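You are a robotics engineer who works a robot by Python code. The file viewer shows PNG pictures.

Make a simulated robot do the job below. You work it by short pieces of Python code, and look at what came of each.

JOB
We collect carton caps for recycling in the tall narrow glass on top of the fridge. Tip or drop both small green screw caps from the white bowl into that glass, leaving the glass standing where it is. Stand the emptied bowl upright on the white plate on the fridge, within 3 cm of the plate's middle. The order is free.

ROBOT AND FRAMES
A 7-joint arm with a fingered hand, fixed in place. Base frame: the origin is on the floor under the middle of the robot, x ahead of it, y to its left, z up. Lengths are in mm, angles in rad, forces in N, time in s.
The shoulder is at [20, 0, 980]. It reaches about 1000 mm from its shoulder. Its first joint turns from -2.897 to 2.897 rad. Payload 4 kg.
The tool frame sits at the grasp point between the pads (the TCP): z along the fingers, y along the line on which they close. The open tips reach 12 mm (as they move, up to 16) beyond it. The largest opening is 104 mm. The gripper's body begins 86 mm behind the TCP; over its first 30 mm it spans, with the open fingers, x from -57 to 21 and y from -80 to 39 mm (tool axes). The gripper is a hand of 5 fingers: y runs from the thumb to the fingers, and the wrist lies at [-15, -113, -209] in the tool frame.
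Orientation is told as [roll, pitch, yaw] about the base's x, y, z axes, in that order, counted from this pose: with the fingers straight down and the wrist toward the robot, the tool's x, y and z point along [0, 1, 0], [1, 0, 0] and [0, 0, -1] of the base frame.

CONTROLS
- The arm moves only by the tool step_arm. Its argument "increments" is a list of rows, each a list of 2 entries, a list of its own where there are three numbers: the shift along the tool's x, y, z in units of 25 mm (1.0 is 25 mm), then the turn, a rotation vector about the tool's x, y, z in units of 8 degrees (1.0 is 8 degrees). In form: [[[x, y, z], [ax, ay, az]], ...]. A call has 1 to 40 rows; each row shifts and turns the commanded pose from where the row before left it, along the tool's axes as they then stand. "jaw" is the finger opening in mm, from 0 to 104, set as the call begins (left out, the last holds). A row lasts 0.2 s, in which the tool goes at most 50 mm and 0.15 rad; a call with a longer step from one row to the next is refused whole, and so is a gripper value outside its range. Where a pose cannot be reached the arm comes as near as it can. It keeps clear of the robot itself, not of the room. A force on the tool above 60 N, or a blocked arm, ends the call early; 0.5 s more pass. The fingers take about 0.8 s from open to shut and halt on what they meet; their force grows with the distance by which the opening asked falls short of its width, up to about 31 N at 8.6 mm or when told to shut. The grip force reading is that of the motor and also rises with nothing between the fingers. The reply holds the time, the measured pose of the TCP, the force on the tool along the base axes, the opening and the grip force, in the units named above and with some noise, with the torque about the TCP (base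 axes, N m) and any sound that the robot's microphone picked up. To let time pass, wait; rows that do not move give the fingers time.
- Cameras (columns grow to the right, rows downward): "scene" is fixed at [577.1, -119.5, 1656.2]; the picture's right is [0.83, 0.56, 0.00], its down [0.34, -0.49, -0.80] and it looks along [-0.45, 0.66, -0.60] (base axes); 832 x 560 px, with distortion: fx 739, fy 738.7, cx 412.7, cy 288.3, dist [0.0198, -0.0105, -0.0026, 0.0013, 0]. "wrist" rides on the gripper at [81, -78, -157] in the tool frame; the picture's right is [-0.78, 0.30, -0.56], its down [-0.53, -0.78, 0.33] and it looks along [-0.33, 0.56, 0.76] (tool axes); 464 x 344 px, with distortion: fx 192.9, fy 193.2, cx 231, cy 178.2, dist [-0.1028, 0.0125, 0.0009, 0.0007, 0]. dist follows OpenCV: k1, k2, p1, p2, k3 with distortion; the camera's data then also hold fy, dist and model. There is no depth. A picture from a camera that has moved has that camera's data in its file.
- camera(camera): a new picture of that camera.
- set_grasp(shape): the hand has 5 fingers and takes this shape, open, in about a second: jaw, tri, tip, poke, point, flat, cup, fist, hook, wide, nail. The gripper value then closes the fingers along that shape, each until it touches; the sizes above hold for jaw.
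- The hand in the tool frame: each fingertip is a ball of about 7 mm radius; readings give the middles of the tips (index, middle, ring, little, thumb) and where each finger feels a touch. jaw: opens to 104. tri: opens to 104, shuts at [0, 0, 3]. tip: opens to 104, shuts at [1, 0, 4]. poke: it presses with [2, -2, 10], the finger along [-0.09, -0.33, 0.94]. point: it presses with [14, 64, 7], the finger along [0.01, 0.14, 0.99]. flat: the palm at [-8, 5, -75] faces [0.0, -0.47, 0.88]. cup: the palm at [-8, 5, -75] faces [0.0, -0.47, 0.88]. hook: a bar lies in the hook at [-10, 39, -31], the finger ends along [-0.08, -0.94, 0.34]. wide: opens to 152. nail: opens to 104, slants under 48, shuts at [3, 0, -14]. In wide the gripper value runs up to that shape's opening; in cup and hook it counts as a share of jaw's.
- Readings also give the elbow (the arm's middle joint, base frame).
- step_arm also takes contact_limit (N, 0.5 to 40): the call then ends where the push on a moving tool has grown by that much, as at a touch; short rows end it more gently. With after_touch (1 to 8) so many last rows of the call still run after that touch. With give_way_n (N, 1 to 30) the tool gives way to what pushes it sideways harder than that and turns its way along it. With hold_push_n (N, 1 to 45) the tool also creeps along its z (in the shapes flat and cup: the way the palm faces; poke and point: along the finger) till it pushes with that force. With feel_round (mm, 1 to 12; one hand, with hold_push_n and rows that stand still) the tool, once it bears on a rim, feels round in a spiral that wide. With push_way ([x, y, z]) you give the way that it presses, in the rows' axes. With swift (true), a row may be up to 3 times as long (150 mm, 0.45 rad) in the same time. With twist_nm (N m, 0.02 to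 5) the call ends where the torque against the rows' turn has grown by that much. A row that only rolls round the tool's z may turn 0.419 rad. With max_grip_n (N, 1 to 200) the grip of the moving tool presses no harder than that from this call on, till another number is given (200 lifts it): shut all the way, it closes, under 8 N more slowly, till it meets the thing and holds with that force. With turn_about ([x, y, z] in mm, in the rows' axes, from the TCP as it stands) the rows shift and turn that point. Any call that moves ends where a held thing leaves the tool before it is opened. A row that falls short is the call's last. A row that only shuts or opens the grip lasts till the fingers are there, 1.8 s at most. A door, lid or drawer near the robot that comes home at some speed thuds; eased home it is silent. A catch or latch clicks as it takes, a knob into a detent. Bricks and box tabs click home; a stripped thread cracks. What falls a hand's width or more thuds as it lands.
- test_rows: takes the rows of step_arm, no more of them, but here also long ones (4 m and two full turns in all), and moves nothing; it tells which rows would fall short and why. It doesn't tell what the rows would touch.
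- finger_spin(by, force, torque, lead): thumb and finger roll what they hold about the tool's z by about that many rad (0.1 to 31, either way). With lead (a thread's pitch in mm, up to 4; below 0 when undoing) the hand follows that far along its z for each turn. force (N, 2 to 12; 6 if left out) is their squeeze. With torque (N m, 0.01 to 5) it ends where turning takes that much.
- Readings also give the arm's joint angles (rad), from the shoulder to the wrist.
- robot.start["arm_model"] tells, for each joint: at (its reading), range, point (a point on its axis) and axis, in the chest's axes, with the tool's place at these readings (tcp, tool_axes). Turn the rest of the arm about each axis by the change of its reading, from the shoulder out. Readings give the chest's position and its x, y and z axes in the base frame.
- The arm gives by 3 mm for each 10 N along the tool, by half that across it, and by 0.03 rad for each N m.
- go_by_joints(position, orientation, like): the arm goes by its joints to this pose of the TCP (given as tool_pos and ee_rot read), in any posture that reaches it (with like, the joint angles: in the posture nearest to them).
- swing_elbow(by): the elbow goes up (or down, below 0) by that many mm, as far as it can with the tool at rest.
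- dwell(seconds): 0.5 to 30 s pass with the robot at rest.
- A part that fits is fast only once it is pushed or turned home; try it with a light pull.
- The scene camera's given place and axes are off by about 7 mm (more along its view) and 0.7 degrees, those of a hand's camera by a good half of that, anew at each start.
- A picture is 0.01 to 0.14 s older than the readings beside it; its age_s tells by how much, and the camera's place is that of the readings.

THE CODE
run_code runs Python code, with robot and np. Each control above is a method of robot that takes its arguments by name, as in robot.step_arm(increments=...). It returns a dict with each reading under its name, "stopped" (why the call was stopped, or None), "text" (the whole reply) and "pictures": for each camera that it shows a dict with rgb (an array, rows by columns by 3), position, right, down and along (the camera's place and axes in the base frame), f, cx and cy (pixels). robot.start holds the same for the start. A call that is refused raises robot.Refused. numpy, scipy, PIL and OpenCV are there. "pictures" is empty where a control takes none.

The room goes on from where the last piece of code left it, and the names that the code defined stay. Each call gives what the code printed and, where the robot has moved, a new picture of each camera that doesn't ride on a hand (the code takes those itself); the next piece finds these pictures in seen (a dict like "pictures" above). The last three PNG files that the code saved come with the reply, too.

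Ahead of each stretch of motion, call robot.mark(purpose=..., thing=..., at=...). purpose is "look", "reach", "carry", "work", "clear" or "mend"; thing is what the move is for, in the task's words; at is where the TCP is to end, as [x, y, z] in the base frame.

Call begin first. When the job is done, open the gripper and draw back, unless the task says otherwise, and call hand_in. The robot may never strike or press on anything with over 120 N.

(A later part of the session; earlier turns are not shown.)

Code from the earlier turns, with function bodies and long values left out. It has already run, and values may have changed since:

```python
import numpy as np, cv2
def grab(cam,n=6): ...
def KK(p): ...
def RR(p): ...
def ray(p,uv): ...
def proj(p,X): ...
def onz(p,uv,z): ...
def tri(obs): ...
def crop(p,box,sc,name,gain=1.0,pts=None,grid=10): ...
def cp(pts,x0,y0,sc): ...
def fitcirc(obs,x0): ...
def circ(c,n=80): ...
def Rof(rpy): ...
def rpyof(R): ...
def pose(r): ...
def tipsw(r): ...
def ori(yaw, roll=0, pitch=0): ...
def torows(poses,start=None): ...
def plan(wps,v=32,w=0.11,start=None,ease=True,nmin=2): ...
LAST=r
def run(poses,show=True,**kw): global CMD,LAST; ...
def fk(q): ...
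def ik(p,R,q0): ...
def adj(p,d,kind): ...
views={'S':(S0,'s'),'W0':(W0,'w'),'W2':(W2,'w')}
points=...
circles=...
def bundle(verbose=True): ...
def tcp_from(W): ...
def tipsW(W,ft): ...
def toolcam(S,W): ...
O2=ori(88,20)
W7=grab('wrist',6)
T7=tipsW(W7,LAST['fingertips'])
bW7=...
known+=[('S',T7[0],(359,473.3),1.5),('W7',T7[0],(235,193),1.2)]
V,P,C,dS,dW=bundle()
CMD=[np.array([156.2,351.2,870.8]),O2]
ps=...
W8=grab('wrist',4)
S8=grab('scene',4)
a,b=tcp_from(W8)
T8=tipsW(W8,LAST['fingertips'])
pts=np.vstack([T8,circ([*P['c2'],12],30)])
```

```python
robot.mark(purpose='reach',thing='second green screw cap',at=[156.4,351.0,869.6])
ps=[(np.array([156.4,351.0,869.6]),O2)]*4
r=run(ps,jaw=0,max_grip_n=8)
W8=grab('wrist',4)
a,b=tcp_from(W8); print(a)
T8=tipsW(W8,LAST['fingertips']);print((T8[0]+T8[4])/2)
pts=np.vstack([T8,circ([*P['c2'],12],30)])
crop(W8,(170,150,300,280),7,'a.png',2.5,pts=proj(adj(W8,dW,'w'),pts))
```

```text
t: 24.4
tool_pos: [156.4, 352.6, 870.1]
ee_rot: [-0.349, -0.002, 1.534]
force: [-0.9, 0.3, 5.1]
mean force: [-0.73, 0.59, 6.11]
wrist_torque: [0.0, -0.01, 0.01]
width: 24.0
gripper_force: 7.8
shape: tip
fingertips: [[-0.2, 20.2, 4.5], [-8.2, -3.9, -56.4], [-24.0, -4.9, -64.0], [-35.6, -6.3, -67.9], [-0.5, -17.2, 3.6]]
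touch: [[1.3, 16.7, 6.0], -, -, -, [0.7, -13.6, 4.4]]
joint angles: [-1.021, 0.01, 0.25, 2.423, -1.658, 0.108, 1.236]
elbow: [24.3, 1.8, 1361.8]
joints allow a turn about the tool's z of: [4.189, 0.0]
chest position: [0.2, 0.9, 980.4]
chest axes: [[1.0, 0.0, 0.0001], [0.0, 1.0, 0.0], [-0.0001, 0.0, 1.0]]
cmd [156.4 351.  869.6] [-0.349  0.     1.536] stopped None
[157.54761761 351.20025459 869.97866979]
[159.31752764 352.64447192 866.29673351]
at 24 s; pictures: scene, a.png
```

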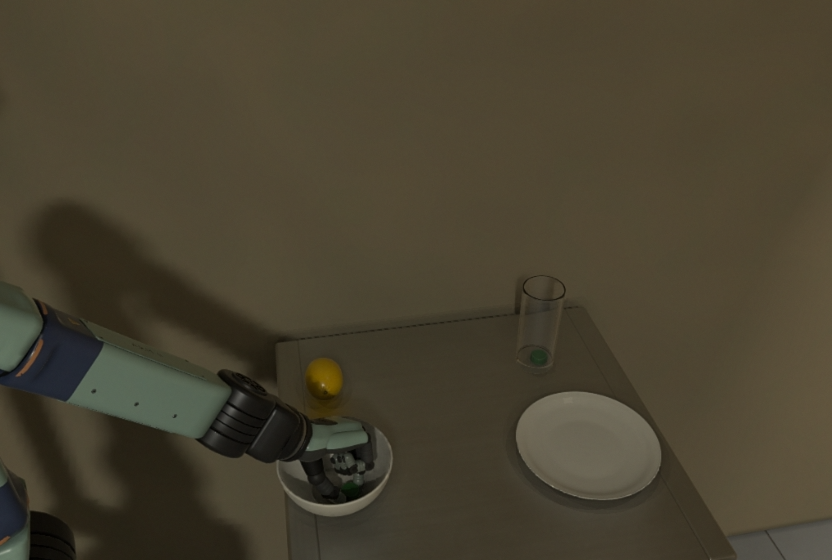

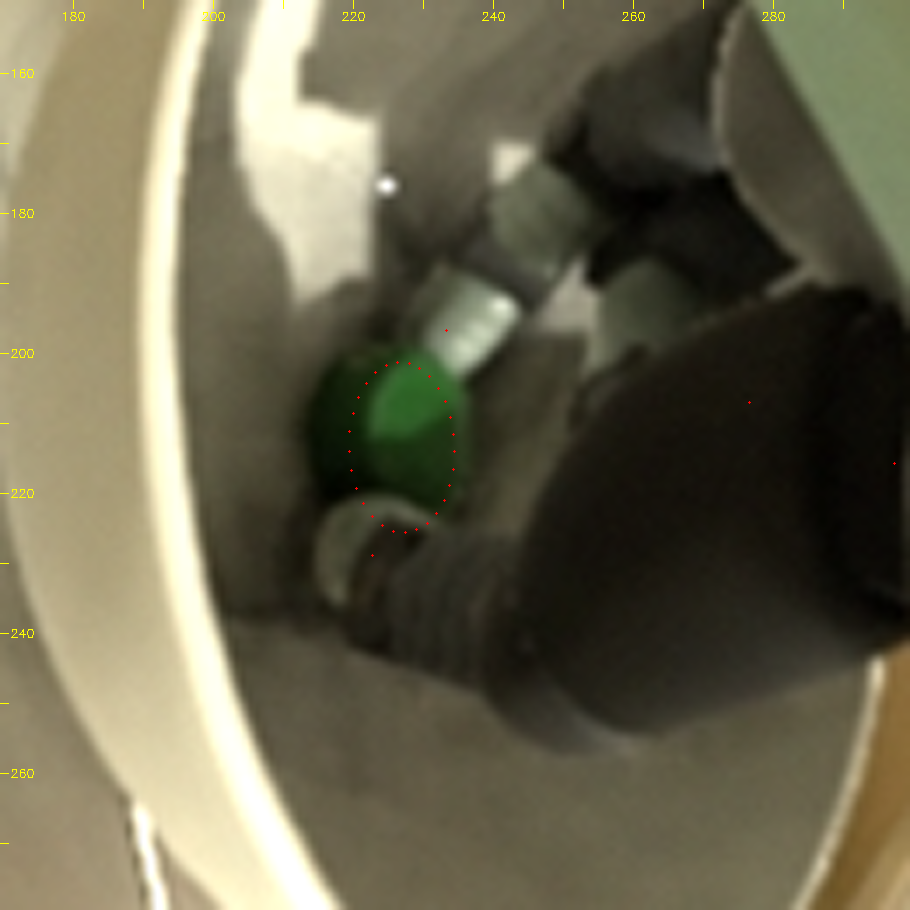

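```python
def green(W):
    a=W['rgb'].astype(float)[185:240,195:255]; m=(a[...,1]>1.35*a[...,0])&(a[...,1]>1.35*a[...,2])&(a[...,1]>10)
    ys,xs=np.nonzero(m); return (np.array([xs.mean()+195,ys.mean()+185]) if len(xs) else np.array([0,0])),len(xs)
g0=green(W8); print(g0)
robot.mark(purpose='carry',thing='second green screw cap',at=[239,734,1024])
up=[(np.array([156.4,351,z]),O2) for z in (874,884,900)]
r=run(up,show=False); print(r['width'],r['gripper_force'],r.get('touch'),r['stopped'])
W9=grab('wrist',1); g1=green(W9); print(g1)
if not r['stopped'] and g1[1]>150 and np.linalg.norm(g1[0]-g0[0])<5:
    ps=plan([([158,362,955],ori(87,19)),([190,530,1040],ori(79,10)),([229,692,1050],ori(71,1)),([239,734,1024],ori(70))],v=36,ease=False)
    ps=[(CMD[0]+[0,0,12],O2)]+ps[:-1]+[(ps[-2][0]*(1-u)+ps[-1][0]*u+[0,0,dz],ps[-1][1]) for u,dz in ((0.7,3),(0.95,2),(1.0,0))]
    print(np.array([p for p,_ in ps]).round())
    r=run(ps)
S9=grab('scene',4);W9=grab('wrist',4); print(green(W9))
pts=np.vstack([circ(C['glass'],40),circ(C['gb'],40)])
crop(W9,(130,130,300,300),6,'a.png',1.8,pts=proj(adj(W9,dW,'w'),pts))
crop(S9,(470,190,610,380),6,'b.png',1.9,pts=proj(adj(S9,dS,'s'),pts))
```

```text
(array([226.97058824, 209.89869281]), 306)
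24.0 7.8 [[-0.3, 15.1, 3.6], None, None, None, [-1.5, -12.5, 2.2]] None
(array([225.62378641, 211.70145631]), 412)
[[ 156.  351.  912.]
 [ 157.  355.  933.]
 [ 159.  367.  964.]
 [ 163.  391.  988.]
 [ 168.  420. 1005.]
 [ 174.  450. 1019.]
 [ 180.  481. 1030.]
 [ 186.  513. 1037.]
 [ 193.  546. 1042.]
 [ 201.  579. 1045.]
 [ 209.  611. 1047.]
 [ 217.  644. 1049.]
 [ 225.  676. 1050.]
 [ 233.  708. 1045.]
 [ 237.  726. 1033.]
 [ 239.  733. 1027.]
 [ 239.  734. 1024.]]
t: 29.4
tool_pos: [241.2, 735.8, 1023.9]
ee_rot: [-0.001, 0.001, 1.22]
force: [0.1, 0.0, -1.1]
wrist_torque: [0.03, -0.01, 0.02]
width: 23.4
gripper_force: 3.3
shape: tip
fingertips: [[-0.2, 18.2, 4.4], [-9.5, -4.0, -55.2], [-25.2, -4.5, -62.7], [-35.8, -7.2, -67.5], [-1.6, -19.2, 2.7]]
touch: [[0.3, 14.5, 3.5], -, -, -, [-1.8, -13.2, 3.6]]
joint angles: [-1.288, 0.801, -0.051, 0.801, 0.014, 0.895, 0.04]
elbow: [98.3, 259.2, 1242.3]
joints allow a turn about the tool's z of: [1.047, -0.873]
chest position: [0.3, 0.9, 980.4]
chest axes: [[1.0, 0.0, 0.0], [0.0, 1.0, 0.0], [0.0, 0.0, 1.0]]
cmd [ 239.  734. 1024.] [0.    0.    1.222] stopped None
(array([225.51336898, 212.57486631]), 374)
at 29 s; pictures: scene, a.png, b.png
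```

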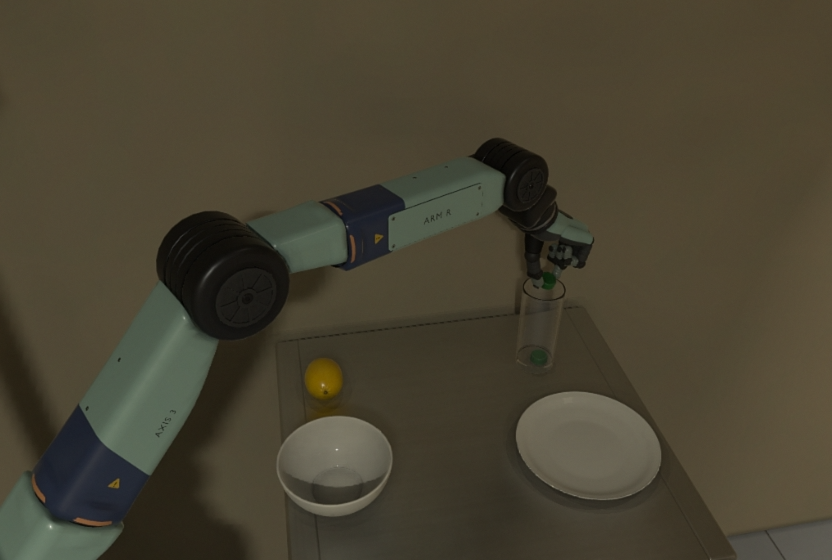

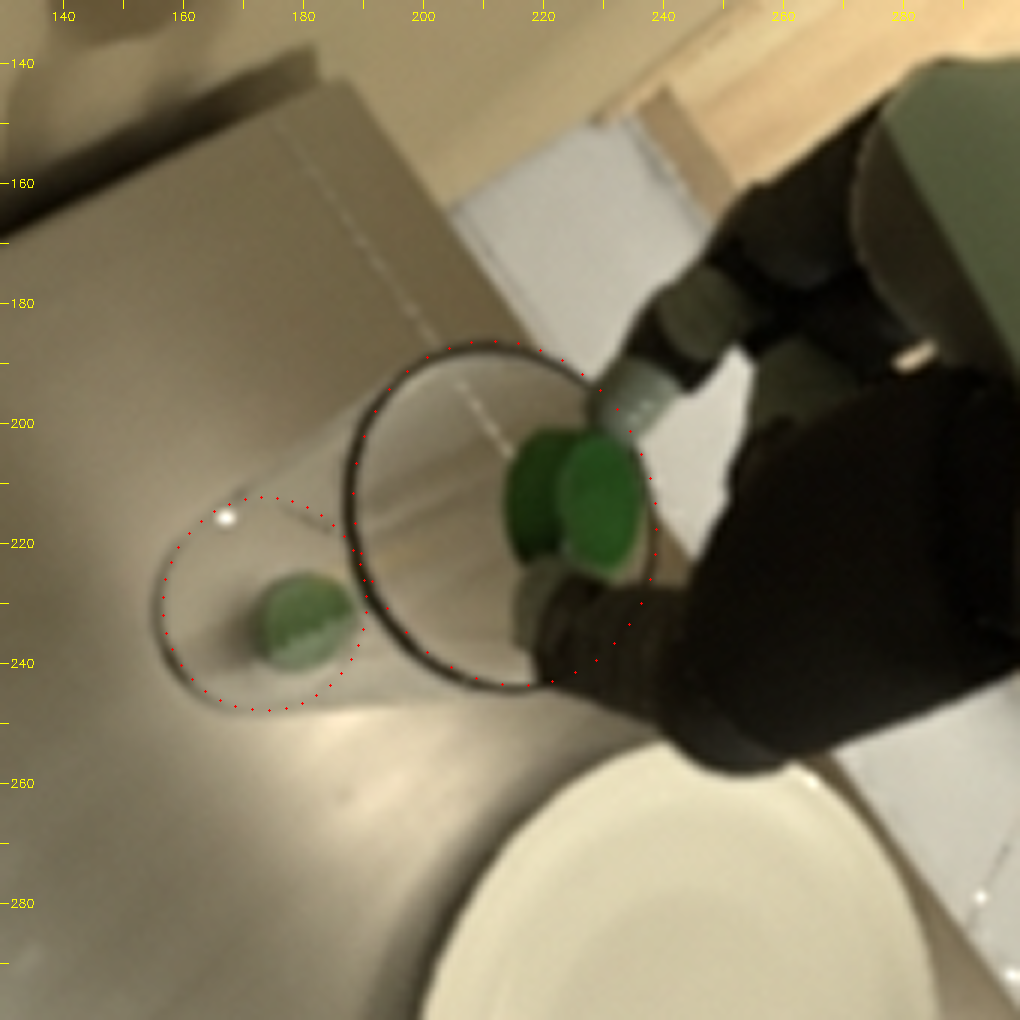

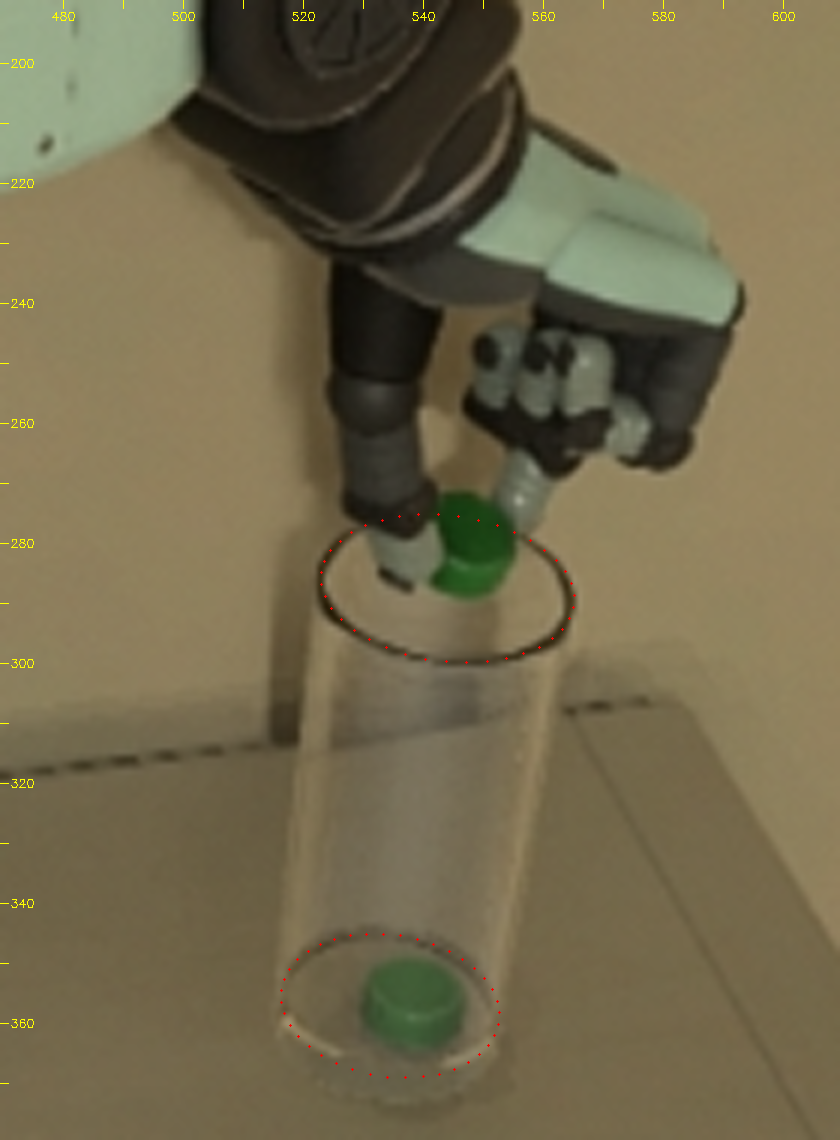

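```python
robot.mark(purpose='carry',thing='second green screw cap',at=[237,734,1015.5])
r=run(plan([([237,734,1015.5],ori(70))],v=5,ease=False),show=False); print(r['tool_pos'],r['width'],r['force'])
robot.mark(purpose='clear',thing='second green screw cap',at=[237,734,1015.5])
r=run([tuple(CMD)],jaw=40)
S10=grab('scene',4);W10=grab('wrist',4)
crop(W10,(130,130,300,300),5,'a.png',1.8)
crop(S10,(470,190,610,380),5,'b.png',1.9,pts=proj(adj(S10,dS,'s'),pts))
```

```text
[237.0, 736.2, 1015.9] 23.5 [0.6, 0.2, 0.4]
t: 31.8
tool_pos: [237.0, 736.1, 1015.8]
ee_rot: [-0.001, 0.001, 1.222]
force: [0.8, -0.4, -1.1]
mean force: [0.12, 0.21, 0.04]
wrist_torque: [-0.01, -0.02, -0.01]
width: 39.8
gripper_force: 0.0
shape: tip
fingertips: [[0.3, 26.7, 3.6], [-9.5, -3.6, -47.5], [-24.9, -5.9, -57.8], [-35.8, -8.0, -62.5], [0.0, -27.7, 3.0]]
joint angles: [-1.293, 0.803, -0.052, 0.824, 0.01, 0.871, 0.044]
elbow: [94.9, 264.5, 1243.9]
joints allow a turn about the tool's z of: [1.047, -0.873]
chest position: [0.3, 0.9, 980.4]
chest axes: [[1.0, 0.0, 0.0], [0.0, 1.0, 0.0], [0.0, 0.0, 1.0]]
heard: thud
cmd [ 237.   734.  1015.5] [0.    0.    1.222] stopped None
at 32 s; pictures: scene, a.png, b.png
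```

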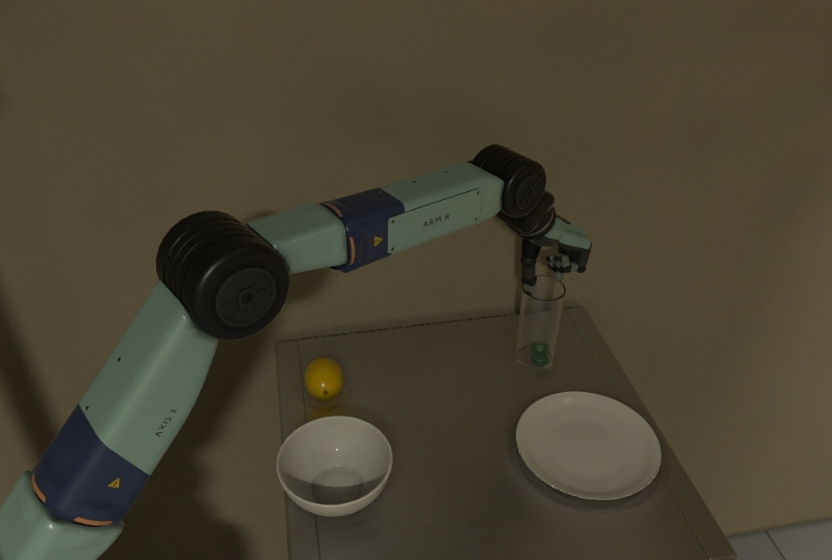

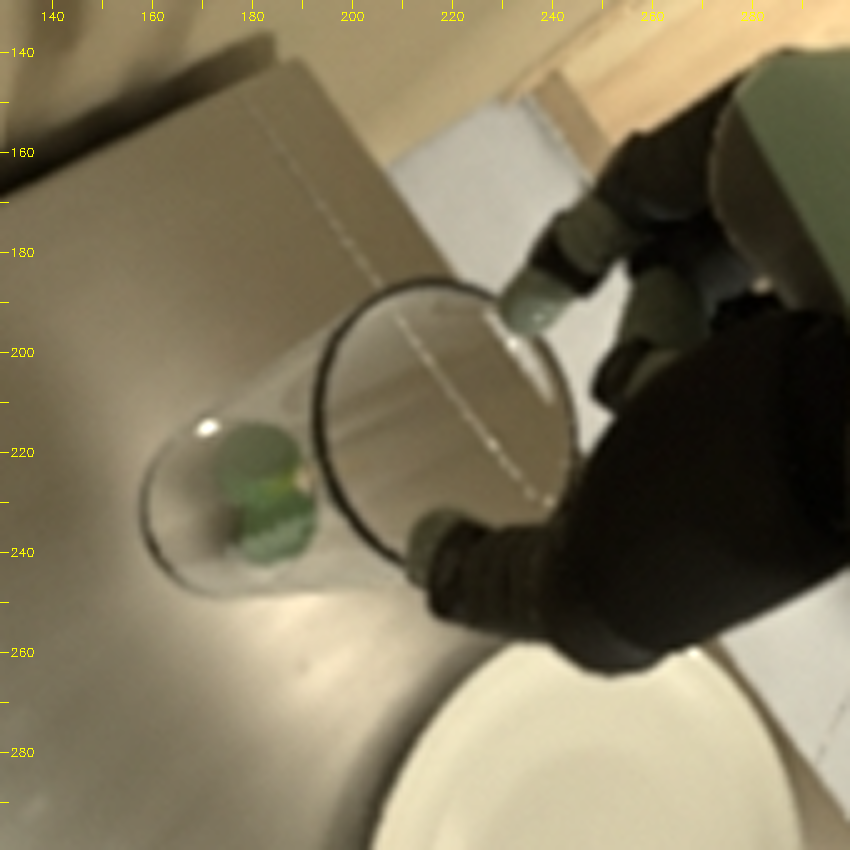

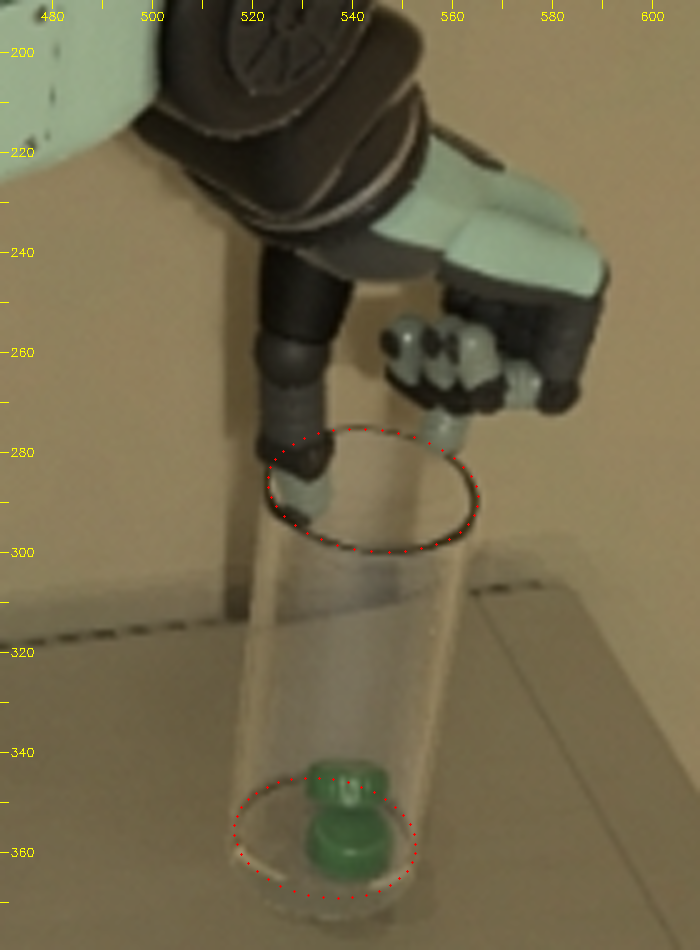

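```python
O3=ori(45,0,25); u3=np.array([np.cos(np.radians(45)),np.sin(np.radians(45)),0])
bc=C['bowl']; print(bc, O3.round(2))
G=np.array([bc[0],bc[1],900.0])+69.5*u3
H=G-55*O3[:,2]; print(G,H)
pc=C['plate']; Gp=np.array([pc[0],pc[1],905.0])+69.5*u3
ps=[(CMD[0]+[0,-1,6],CMD[1])]+plan([([235,705,1040],ori(68,0,1)),([218,540,1025],ori(55,0,16)),(H+[2,14,22],ori(46,0,24))],v=36,ease=False)
ps+=[(H+[0.6,3.5,7],O3),(H,O3)]
print(np.array([p for p,_ in ps]).round())
print(robot.test_rows(increments=torows(ps+[(G,O3),(G+[0,0,50],O3),(Gp+[0,0,50],O3),(Gp,O3),(Gp+[20,20,100],O3)]))['text'])
robot.mark(purpose='reach',thing='white bowl',at=list(map(float,G.round(1))))
r=run(ps,max_grip_n=200)
r=robot.set_grasp(shape='tri'); LAST=r; print(r['text'])
S11=grab('scene',4);W11=grab('wrist',4)
T=tipsW(W11,LAST['fingertips'])
pts=np.vstack([T,circ(C['bowl'])])
crop(W11,(100,100,340,344),4,'a.png',1.6,pts=proj(adj(W11,dW,'w'),pts))
crop(S11,(265,330,485,530),5,'b.png',1.8,pts=proj(adj(S11,dS,'s'),pts))
```

```text
[137.19463761 350.75268902 917.47827155  73.7655254 ] [[-0.71  0.64 -0.3 ]
 [ 0.71  0.64 -0.3 ]
 [ 0.   -0.42 -0.91]]
[186.3385589  399.89661031 900.        ] [202.77455203 416.33260344 949.84692829]
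[[ 237.  733. 1022.]
 [ 235.  711. 1039.]
 [ 233.  678. 1039.]
 [ 230.  646. 1037.]
 [ 226.  613. 1035.]
 [ 223.  580. 1031.]
 [ 219.  548. 1026.]
 [ 215.  516. 1019.]
 [ 212.  486. 1006.]
 [ 208.  458.  990.]
 [ 205.  430.  972.]
 [ 203.  420.  957.]
 [ 203.  416.  950.]]
would fall short: row 16, 17, 18 (row 16: joint 4 at its end (1 is at the shoulder); short by 29.0 mm and 0.0 rad; no clear posture reaches the last pose from here)
fingertips at the last pose, as now bent (base frame): [[469.0, 692.0, 989.0], [471.0, 681.0, 1050.0], [483.0, 671.0, 1059.0], [491.0, 664.0, 1064.0], [434.0, 657.0, 1013.0]]
t: 34.9
tool_pos: [203.2, 417.2, 949.6]
ee_rot: [0.0, 0.435, 0.786]
force: [0.0, 0.2, 1.5]
wrist_torque: [0.02, -0.02, -0.03]
width: 39.8
gripper_force: 0.0
shape: tip
fingertips: [[0.3, 26.7, 3.6], [-9.5, -3.6, -47.5], [-25.2, -6.5, -55.1], [-35.8, -8.0, -62.5], [0.0, -27.7, 3.0]]
joint angles: [-1.302, 0.248, -0.194, 1.765, -0.028, 0.935, 0.346]
elbow: [45.2, 91.0, 1348.0]
joints allow a turn about the tool's z of: [1.92, -2.618]
chest position: [0.3, 0.9, 980.4]
chest axes: [[1.0, 0.0, 0.0], [0.0, 1.0, 0.0], [0.0, 0.0, 1.0]]
cmd [202.8 416.3 949.8] [-0.     0.436  0.785] stopped None
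t: 35.8
tool_pos: [203.2, 417.2, 949.5]
ee_rot: [0.0, 0.435, 0.786]
force: [-0.3, 0.2, -0.8]
wrist_torque: [-0.02, -0.01, 0.02]
width: 95.9
gripper_force: 0.0
shape: tri
fingertips: [[9.5, 58.4, 3.3], [-8.7, 53.4, 4.1], [-25.2, -6.5, -55.1], [-35.8, -8.0, -62.5], [0.8, -58.9, 2.7]]
joint angles: [-1.302, 0.25, -0.194, 1.765, -0.028, 0.935, 0.346]
elbow: [45.2, 91.0, 1348.0]
chest position: [0.3, 0.9, 980.4]
chest axes: [[1.0, 0.0, 0.0], [0.0, 1.0, 0.0], [0.0, 0.0, 1.0]]
at 36 s; pictures: scene, a.png, b.png
```

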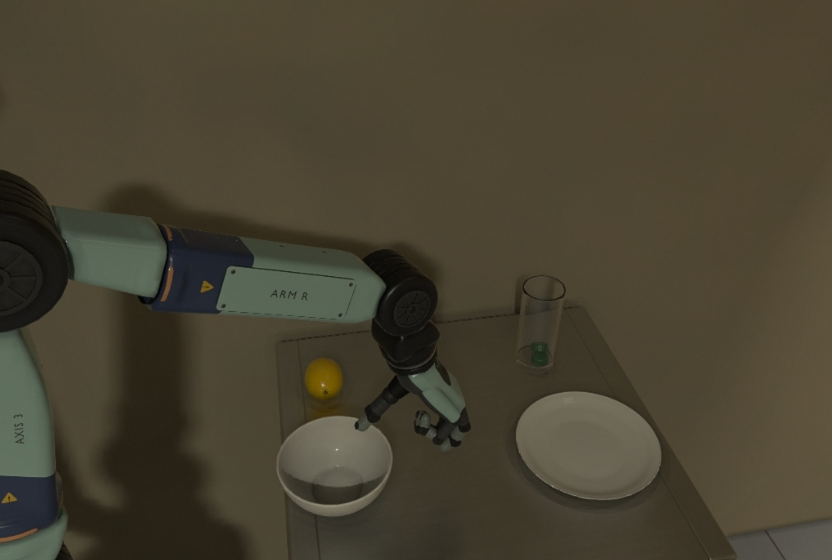

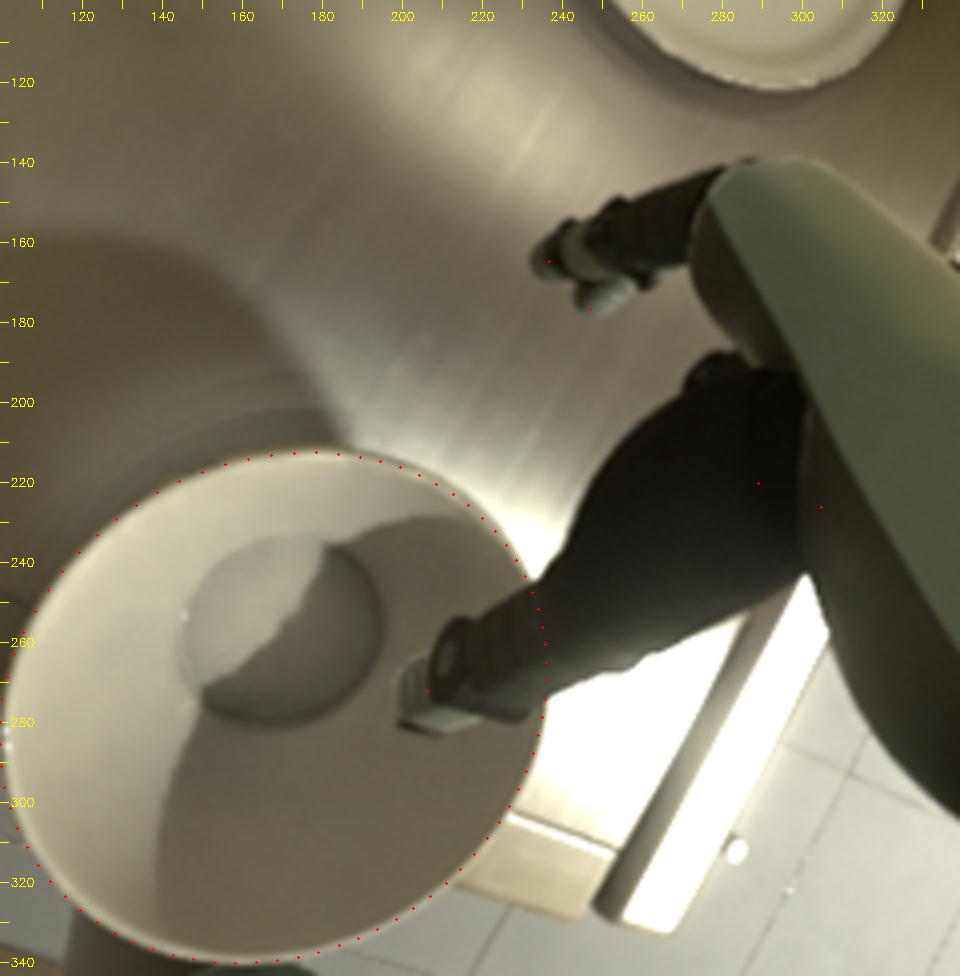

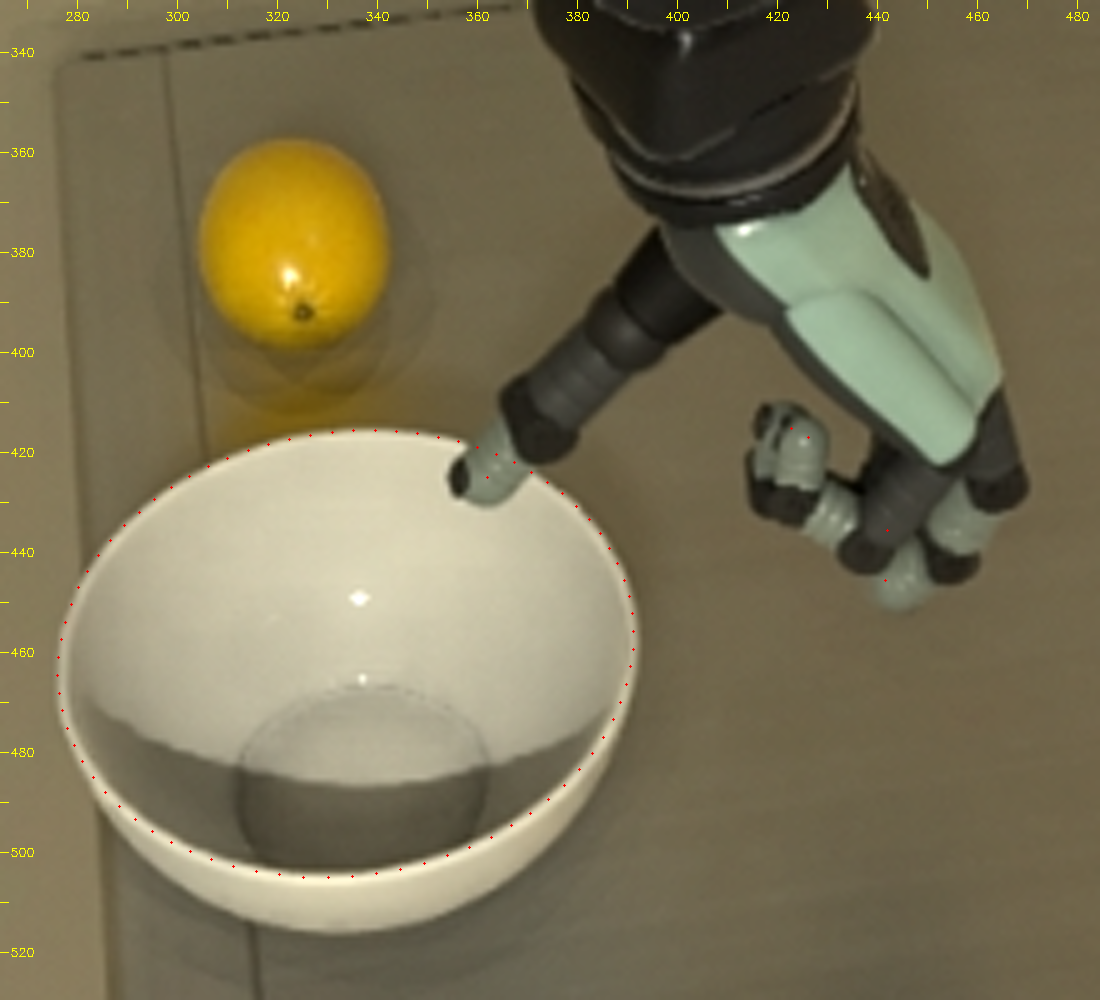

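```python
for yw in (0,-15,-30):
    u=np.array([np.cos(np.radians(yw)),np.sin(np.radians(yw)),0]); Gp=np.array([pc[0],pc[1],905.0])+69.5*u; O=ori(yw,0,25)
    t=robot.test_rows(increments=torows([(G,O3),(G+[0,0,50],O3),(Gp+[0,0,50],O),(Gp,O),(Gp+[0,0,80]+20*u,O)]))['text']; print(yw,t.split('\n')[0])
    q=np.array(LAST['joint angles']); stt=CMD
    for a,b in [(G+[0,0,50],O3),(Gp+[0,0,50],O),(Gp,O)]:
        for p_,R_ in plan([(a,b)],start=stt,v=50,w=.15): q,e=ik(p_,R_,q)
        stt=[np.array(a,float),b]; print('  ',a.round(),q.round(2),round(e,1))
robot.mark(purpose='reach',thing='white bowl',at=list(map(float,G.round(1))))
ps=plan([(G,O3)],v=13)
r=run(ps,jaw=30)
S12=grab('scene',4);W12=grab('wrist',4)
T=tipsW(W12,LAST['fingertips']); print(np.c_[np.hypot(T[:,0]-bc[0],T[:,1]-bc[1]),T[:,2]].round(1))
pts=np.vstack([T,circ(C['bowl'])])
crop(W12,(100,100,340,344),4,'a.png',1.6,pts=proj(adj(W12,dW,'w'),pts))
crop(S12,(265,370,455,530),6,'b.png',1.8,pts=proj(adj(S12,dS,'s'),pts))
```

```text
0 would fall short: row 5 (row 5: joint 4 at its end (1 is at the shoulder); short by 32.0 mm and 0.0 rad; no clear posture reaches the last pose from here; it does with the tool turned by [0.471, 0.0, -0.227] rad about the base axes)
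   [186. 400. 950.] [-1.32  0.19 -0.19  1.83 -0.05  0.92  0.38] 0.0
   [453. 606. 955.] [-0.99  1.18 -0.31  0.23  0.12  1.62  0.9 ] 0.0
   [453. 606. 905.] [-1.02  1.15 -0.31  0.43  0.12  1.46  0.9 ] 0.0
-15 every row is in reach
   [186. 400. 950.] [-1.32  0.19 -0.19  1.83 -0.05  0.92  0.38] 0.0
   [451. 588. 955.] [-1.03  1.07 -0.37  0.45  0.13  1.56  1.13] 0.0
   [451. 588. 905.] [-1.06  1.07 -0.37  0.58  0.13  1.43  1.14] 0.0
-30 every row is in reach
   [186. 400. 950.] [-1.32  0.19 -0.19  1.83 -0.05  0.92  0.38] 0.0
   [444. 572. 955.] [-1.08  1.   -0.42  0.59  0.15  1.55  1.37] 0.0
   [444. 572. 905.] [-1.1   1.02 -0.42  0.7   0.15  1.43  1.38] 0.0
t: 38.0
tool_pos: [185.5, 401.0, 899.7]
ee_rot: [0.0, 0.435, 0.786]
force: [-0.2, 1.2, 0.3]
wrist_torque: [0.02, 0.0, -0.02]
width: 27.6
gripper_force: 0.1
shape: tri
fingertips: [[9.1, 22.5, 4.0], [-8.7, 21.3, 4.2], [-25.2, -6.5, -55.1], [-37.5, -7.6, -62.1], [0.3, -22.9, 3.2]]
joint angles: [-1.312, 0.264, -0.18, 1.897, -0.04, 0.791, 0.38]
elbow: [45.5, 95.7, 1346.8]
joints allow a turn about the tool's z of: [2.094, -2.967]
chest position: [0.3, 0.9, 980.4]
chest axes: [[1.0, 0.0, 0.0], [0.0, 1.0, 0.0], [0.0, 0.0, 1.0]]
cmd [186.3 399.9 900. ] [0.    0.436 0.785] stopped None
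[[ 86.6 884.8]
 [ 85.8 885.2]
 [ 89.3 950.7]
 [ 95.6 957.6]
 [ 45.6 904.8]]
at 38 s; pictures: scene, a.png, b.png
```

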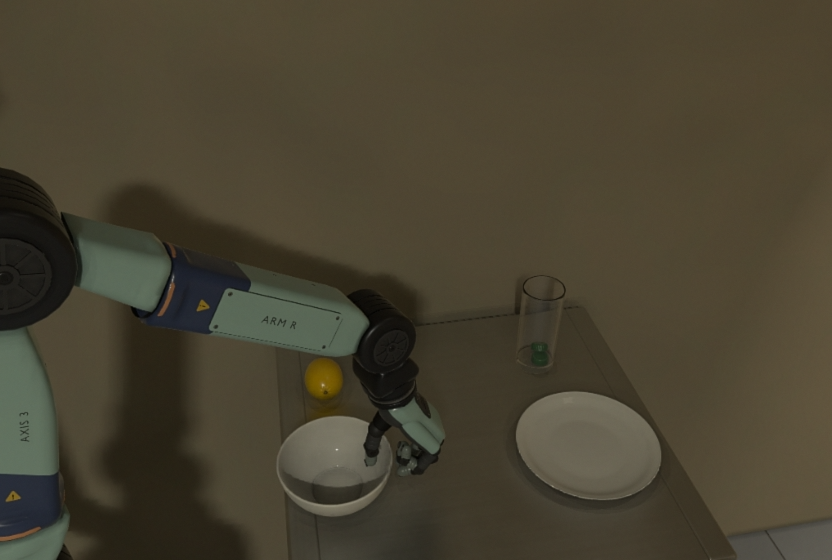

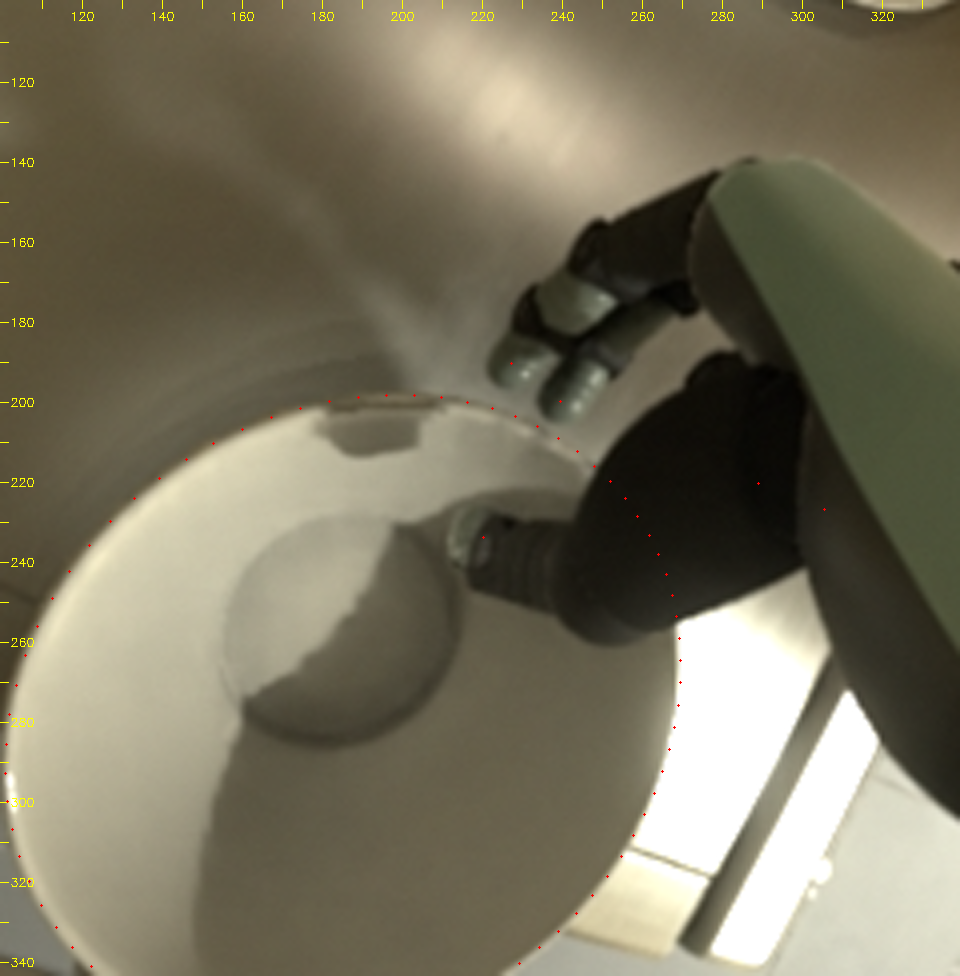

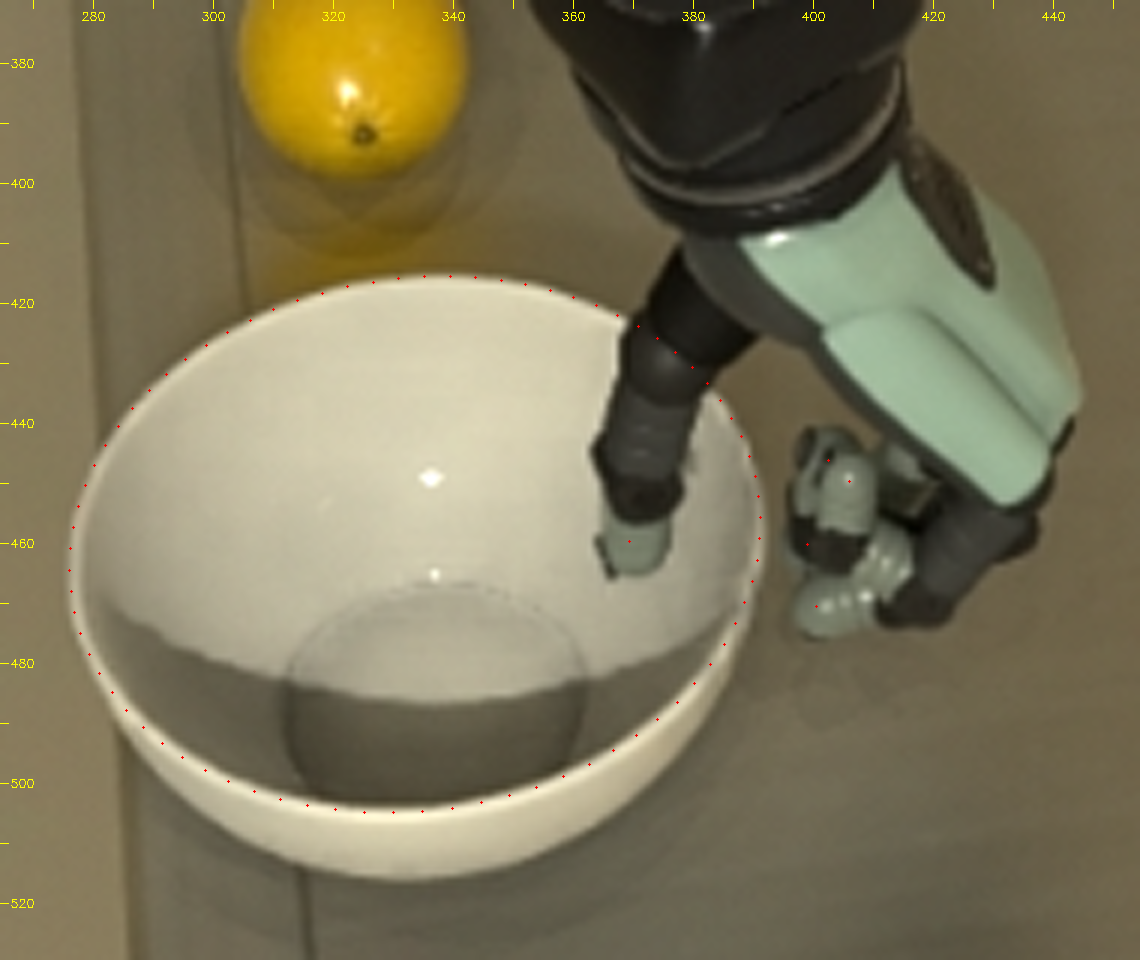

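```python
r=run([tuple(CMD)],jaw=0,max_grip_n=28)
S13=grab('scene',4);W13=grab('wrist',4)
T=tipsW(W13,LAST['fingertips']); print(np.c_[np.hypot(T[:,0]-bc[0],T[:,1]-bc[1]),T[:,2]].round(1))
pts=np.vstack([T,circ(C['bowl'])])
crop(W13,(90,130,330,344),4,'a.png',1.6,pts=proj(adj(W13,dW,'w'),pts))
crop(S13,(265,370,455,530),6,'b.png',1.8,pts=proj(adj(S13,dS,'s'),pts))
```

```text
t: 39.9
tool_pos: [185.7, 401.2, 899.9]
ee_rot: [-0.001, 0.432, 0.788]
force: [0.2, 0.2, -0.1]
mean force: [0.17, 0.14, 0.08]
wrist_torque: [0.07, -0.15, -0.03]
width: 4.9
gripper_force: 28.4
shape: tri
fingertips: [[10.3, 8.2, 3.1], [-9.1, 7.7, 3.0], [-25.5, -7.2, -61.2], [-35.5, -8.4, -66.8], [1.7, -11.4, 1.1]]
touch: [[10.7, 4.7, 5.1], [-7.9, 3.1, 4.1], -, -, [0.4, -5.6, 1.8]]
joint angles: [-1.312, 0.262, -0.18, 1.899, -0.042, 0.785, 0.382]
elbow: [45.4, 96.1, 1345.9]
joints allow a turn about the tool's z of: [2.094, -2.967]
chest position: [0.3, 0.9, 980.4]
chest axes: [[1.0, 0.0, 0.0], [0.0, 1.0, 0.0], [0.0, 0.0, 1.0]]
cmd [186.3 399.9 900. ] [0.    0.436 0.785] stopped None
[[ 75.8 891.9]
 [ 75.5 892.2]
 [ 92.2 956.7]
 [ 96.7 962.3]
 [ 58.3 902. ]]
at 40 s; pictures: scene, a.png, b.png
```

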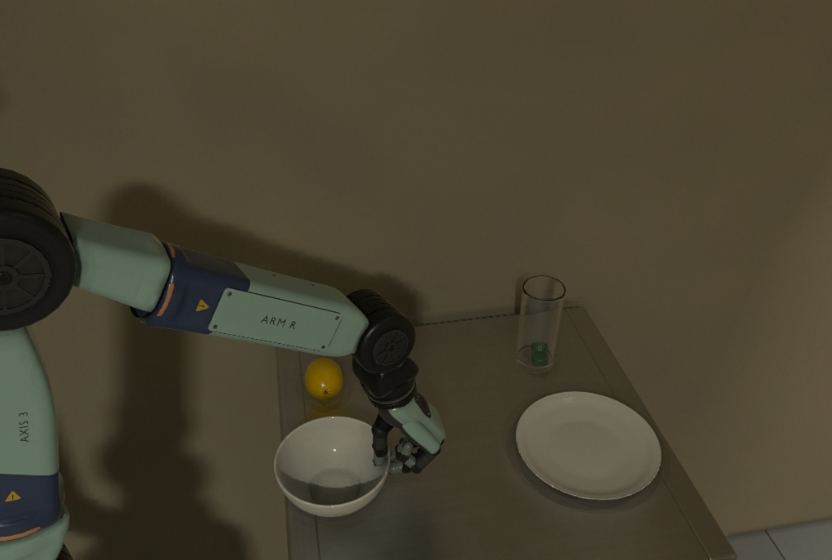

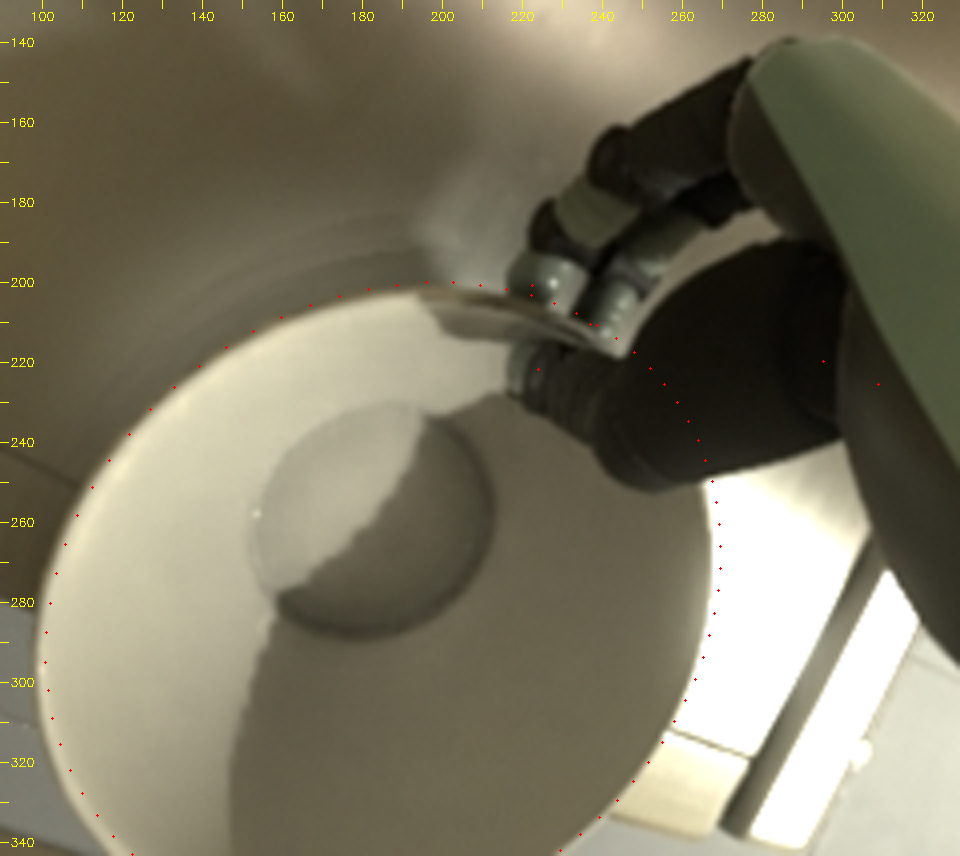

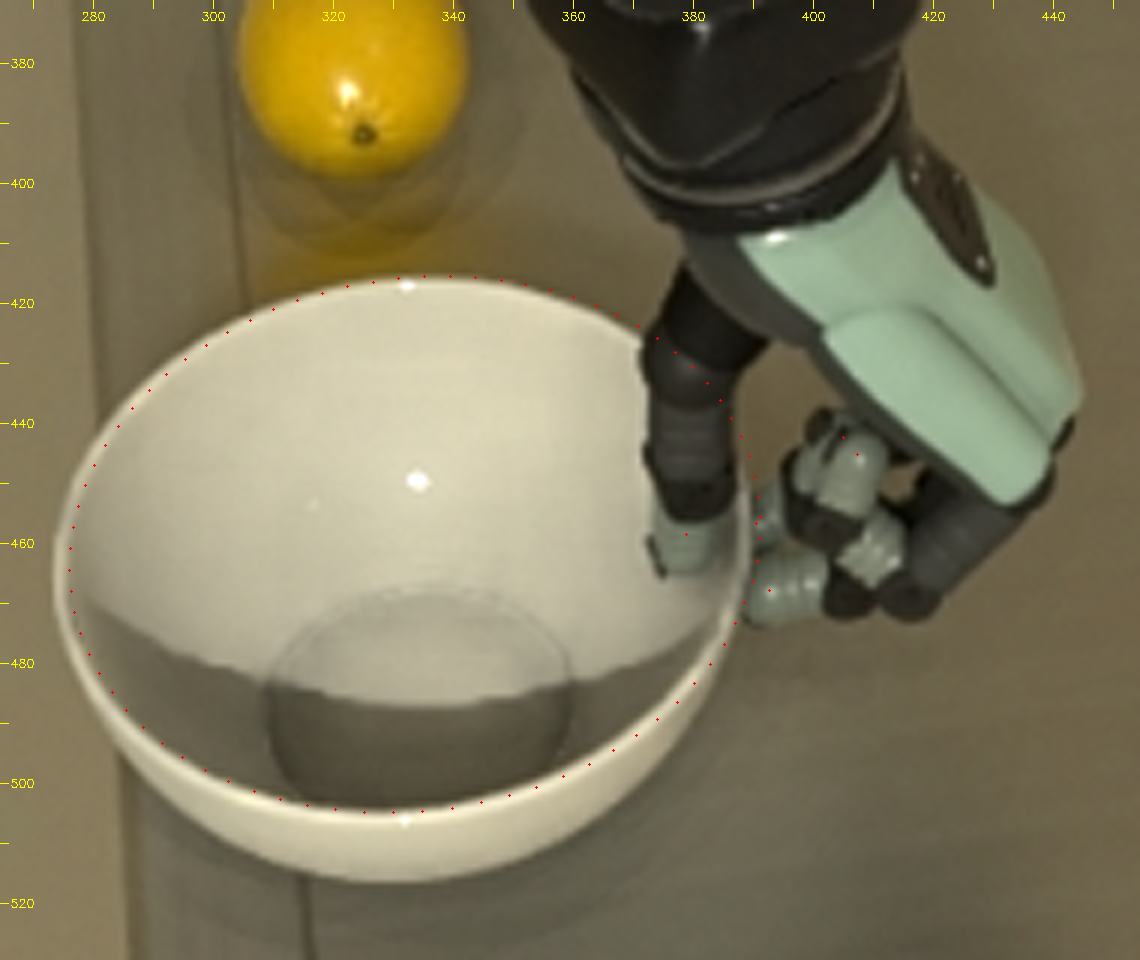

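```python
robot.mark(purpose='carry',thing='white bowl',at=[444,572,905])
ps=[(G+[0,0,dz],O3) for dz in (3,10,21,33,42,45)]
r=run(ps)
S14=grab('scene',4);W14=grab('wrist',4)
crop(W14,(70,130,330,344),4,'a.png',1.6)
crop(S14,(255,350,455,530),5,'b.png',1.8)
```

```text
t: 41.7
tool_pos: [185.5, 401.0, 943.5]
ee_rot: [-0.001, 0.439, 0.786]
force: [0.7, -0.5, -4.0]
wrist_torque: [0.12, -0.19, -0.02]
width: 5.9
gripper_force: 27.5
shape: tri
fingertips: [[3.1, 7.4, 2.7], [-7.6, 6.0, 2.2], [-24.7, -4.3, -64.7], [-36.5, -4.7, -71.2], [2.9, -12.2, 2.3]]
touch: [[3.2, 6.2, 1.5], [-5.5, 2.8, 4.3], -, -, [1.8, -7.4, -0.9]]
joint angles: [-1.309, 0.202, -0.171, 1.838, -0.047, 0.911, 0.382]
elbow: [38.4, 71.1, 1352.7]
joints allow a turn about the tool's z of: [1.92, -2.793]
chest position: [0.3, 0.9, 980.4]
chest axes: [[1.0, 0.0, 0.0], [0.0, 1.0, 0.0], [0.0, 0.0, 1.0]]
cmd [186.3 399.9 945. ] [-0.     0.436  0.785] stopped None
at 42 s; pictures: scene, a.png, b.png
```

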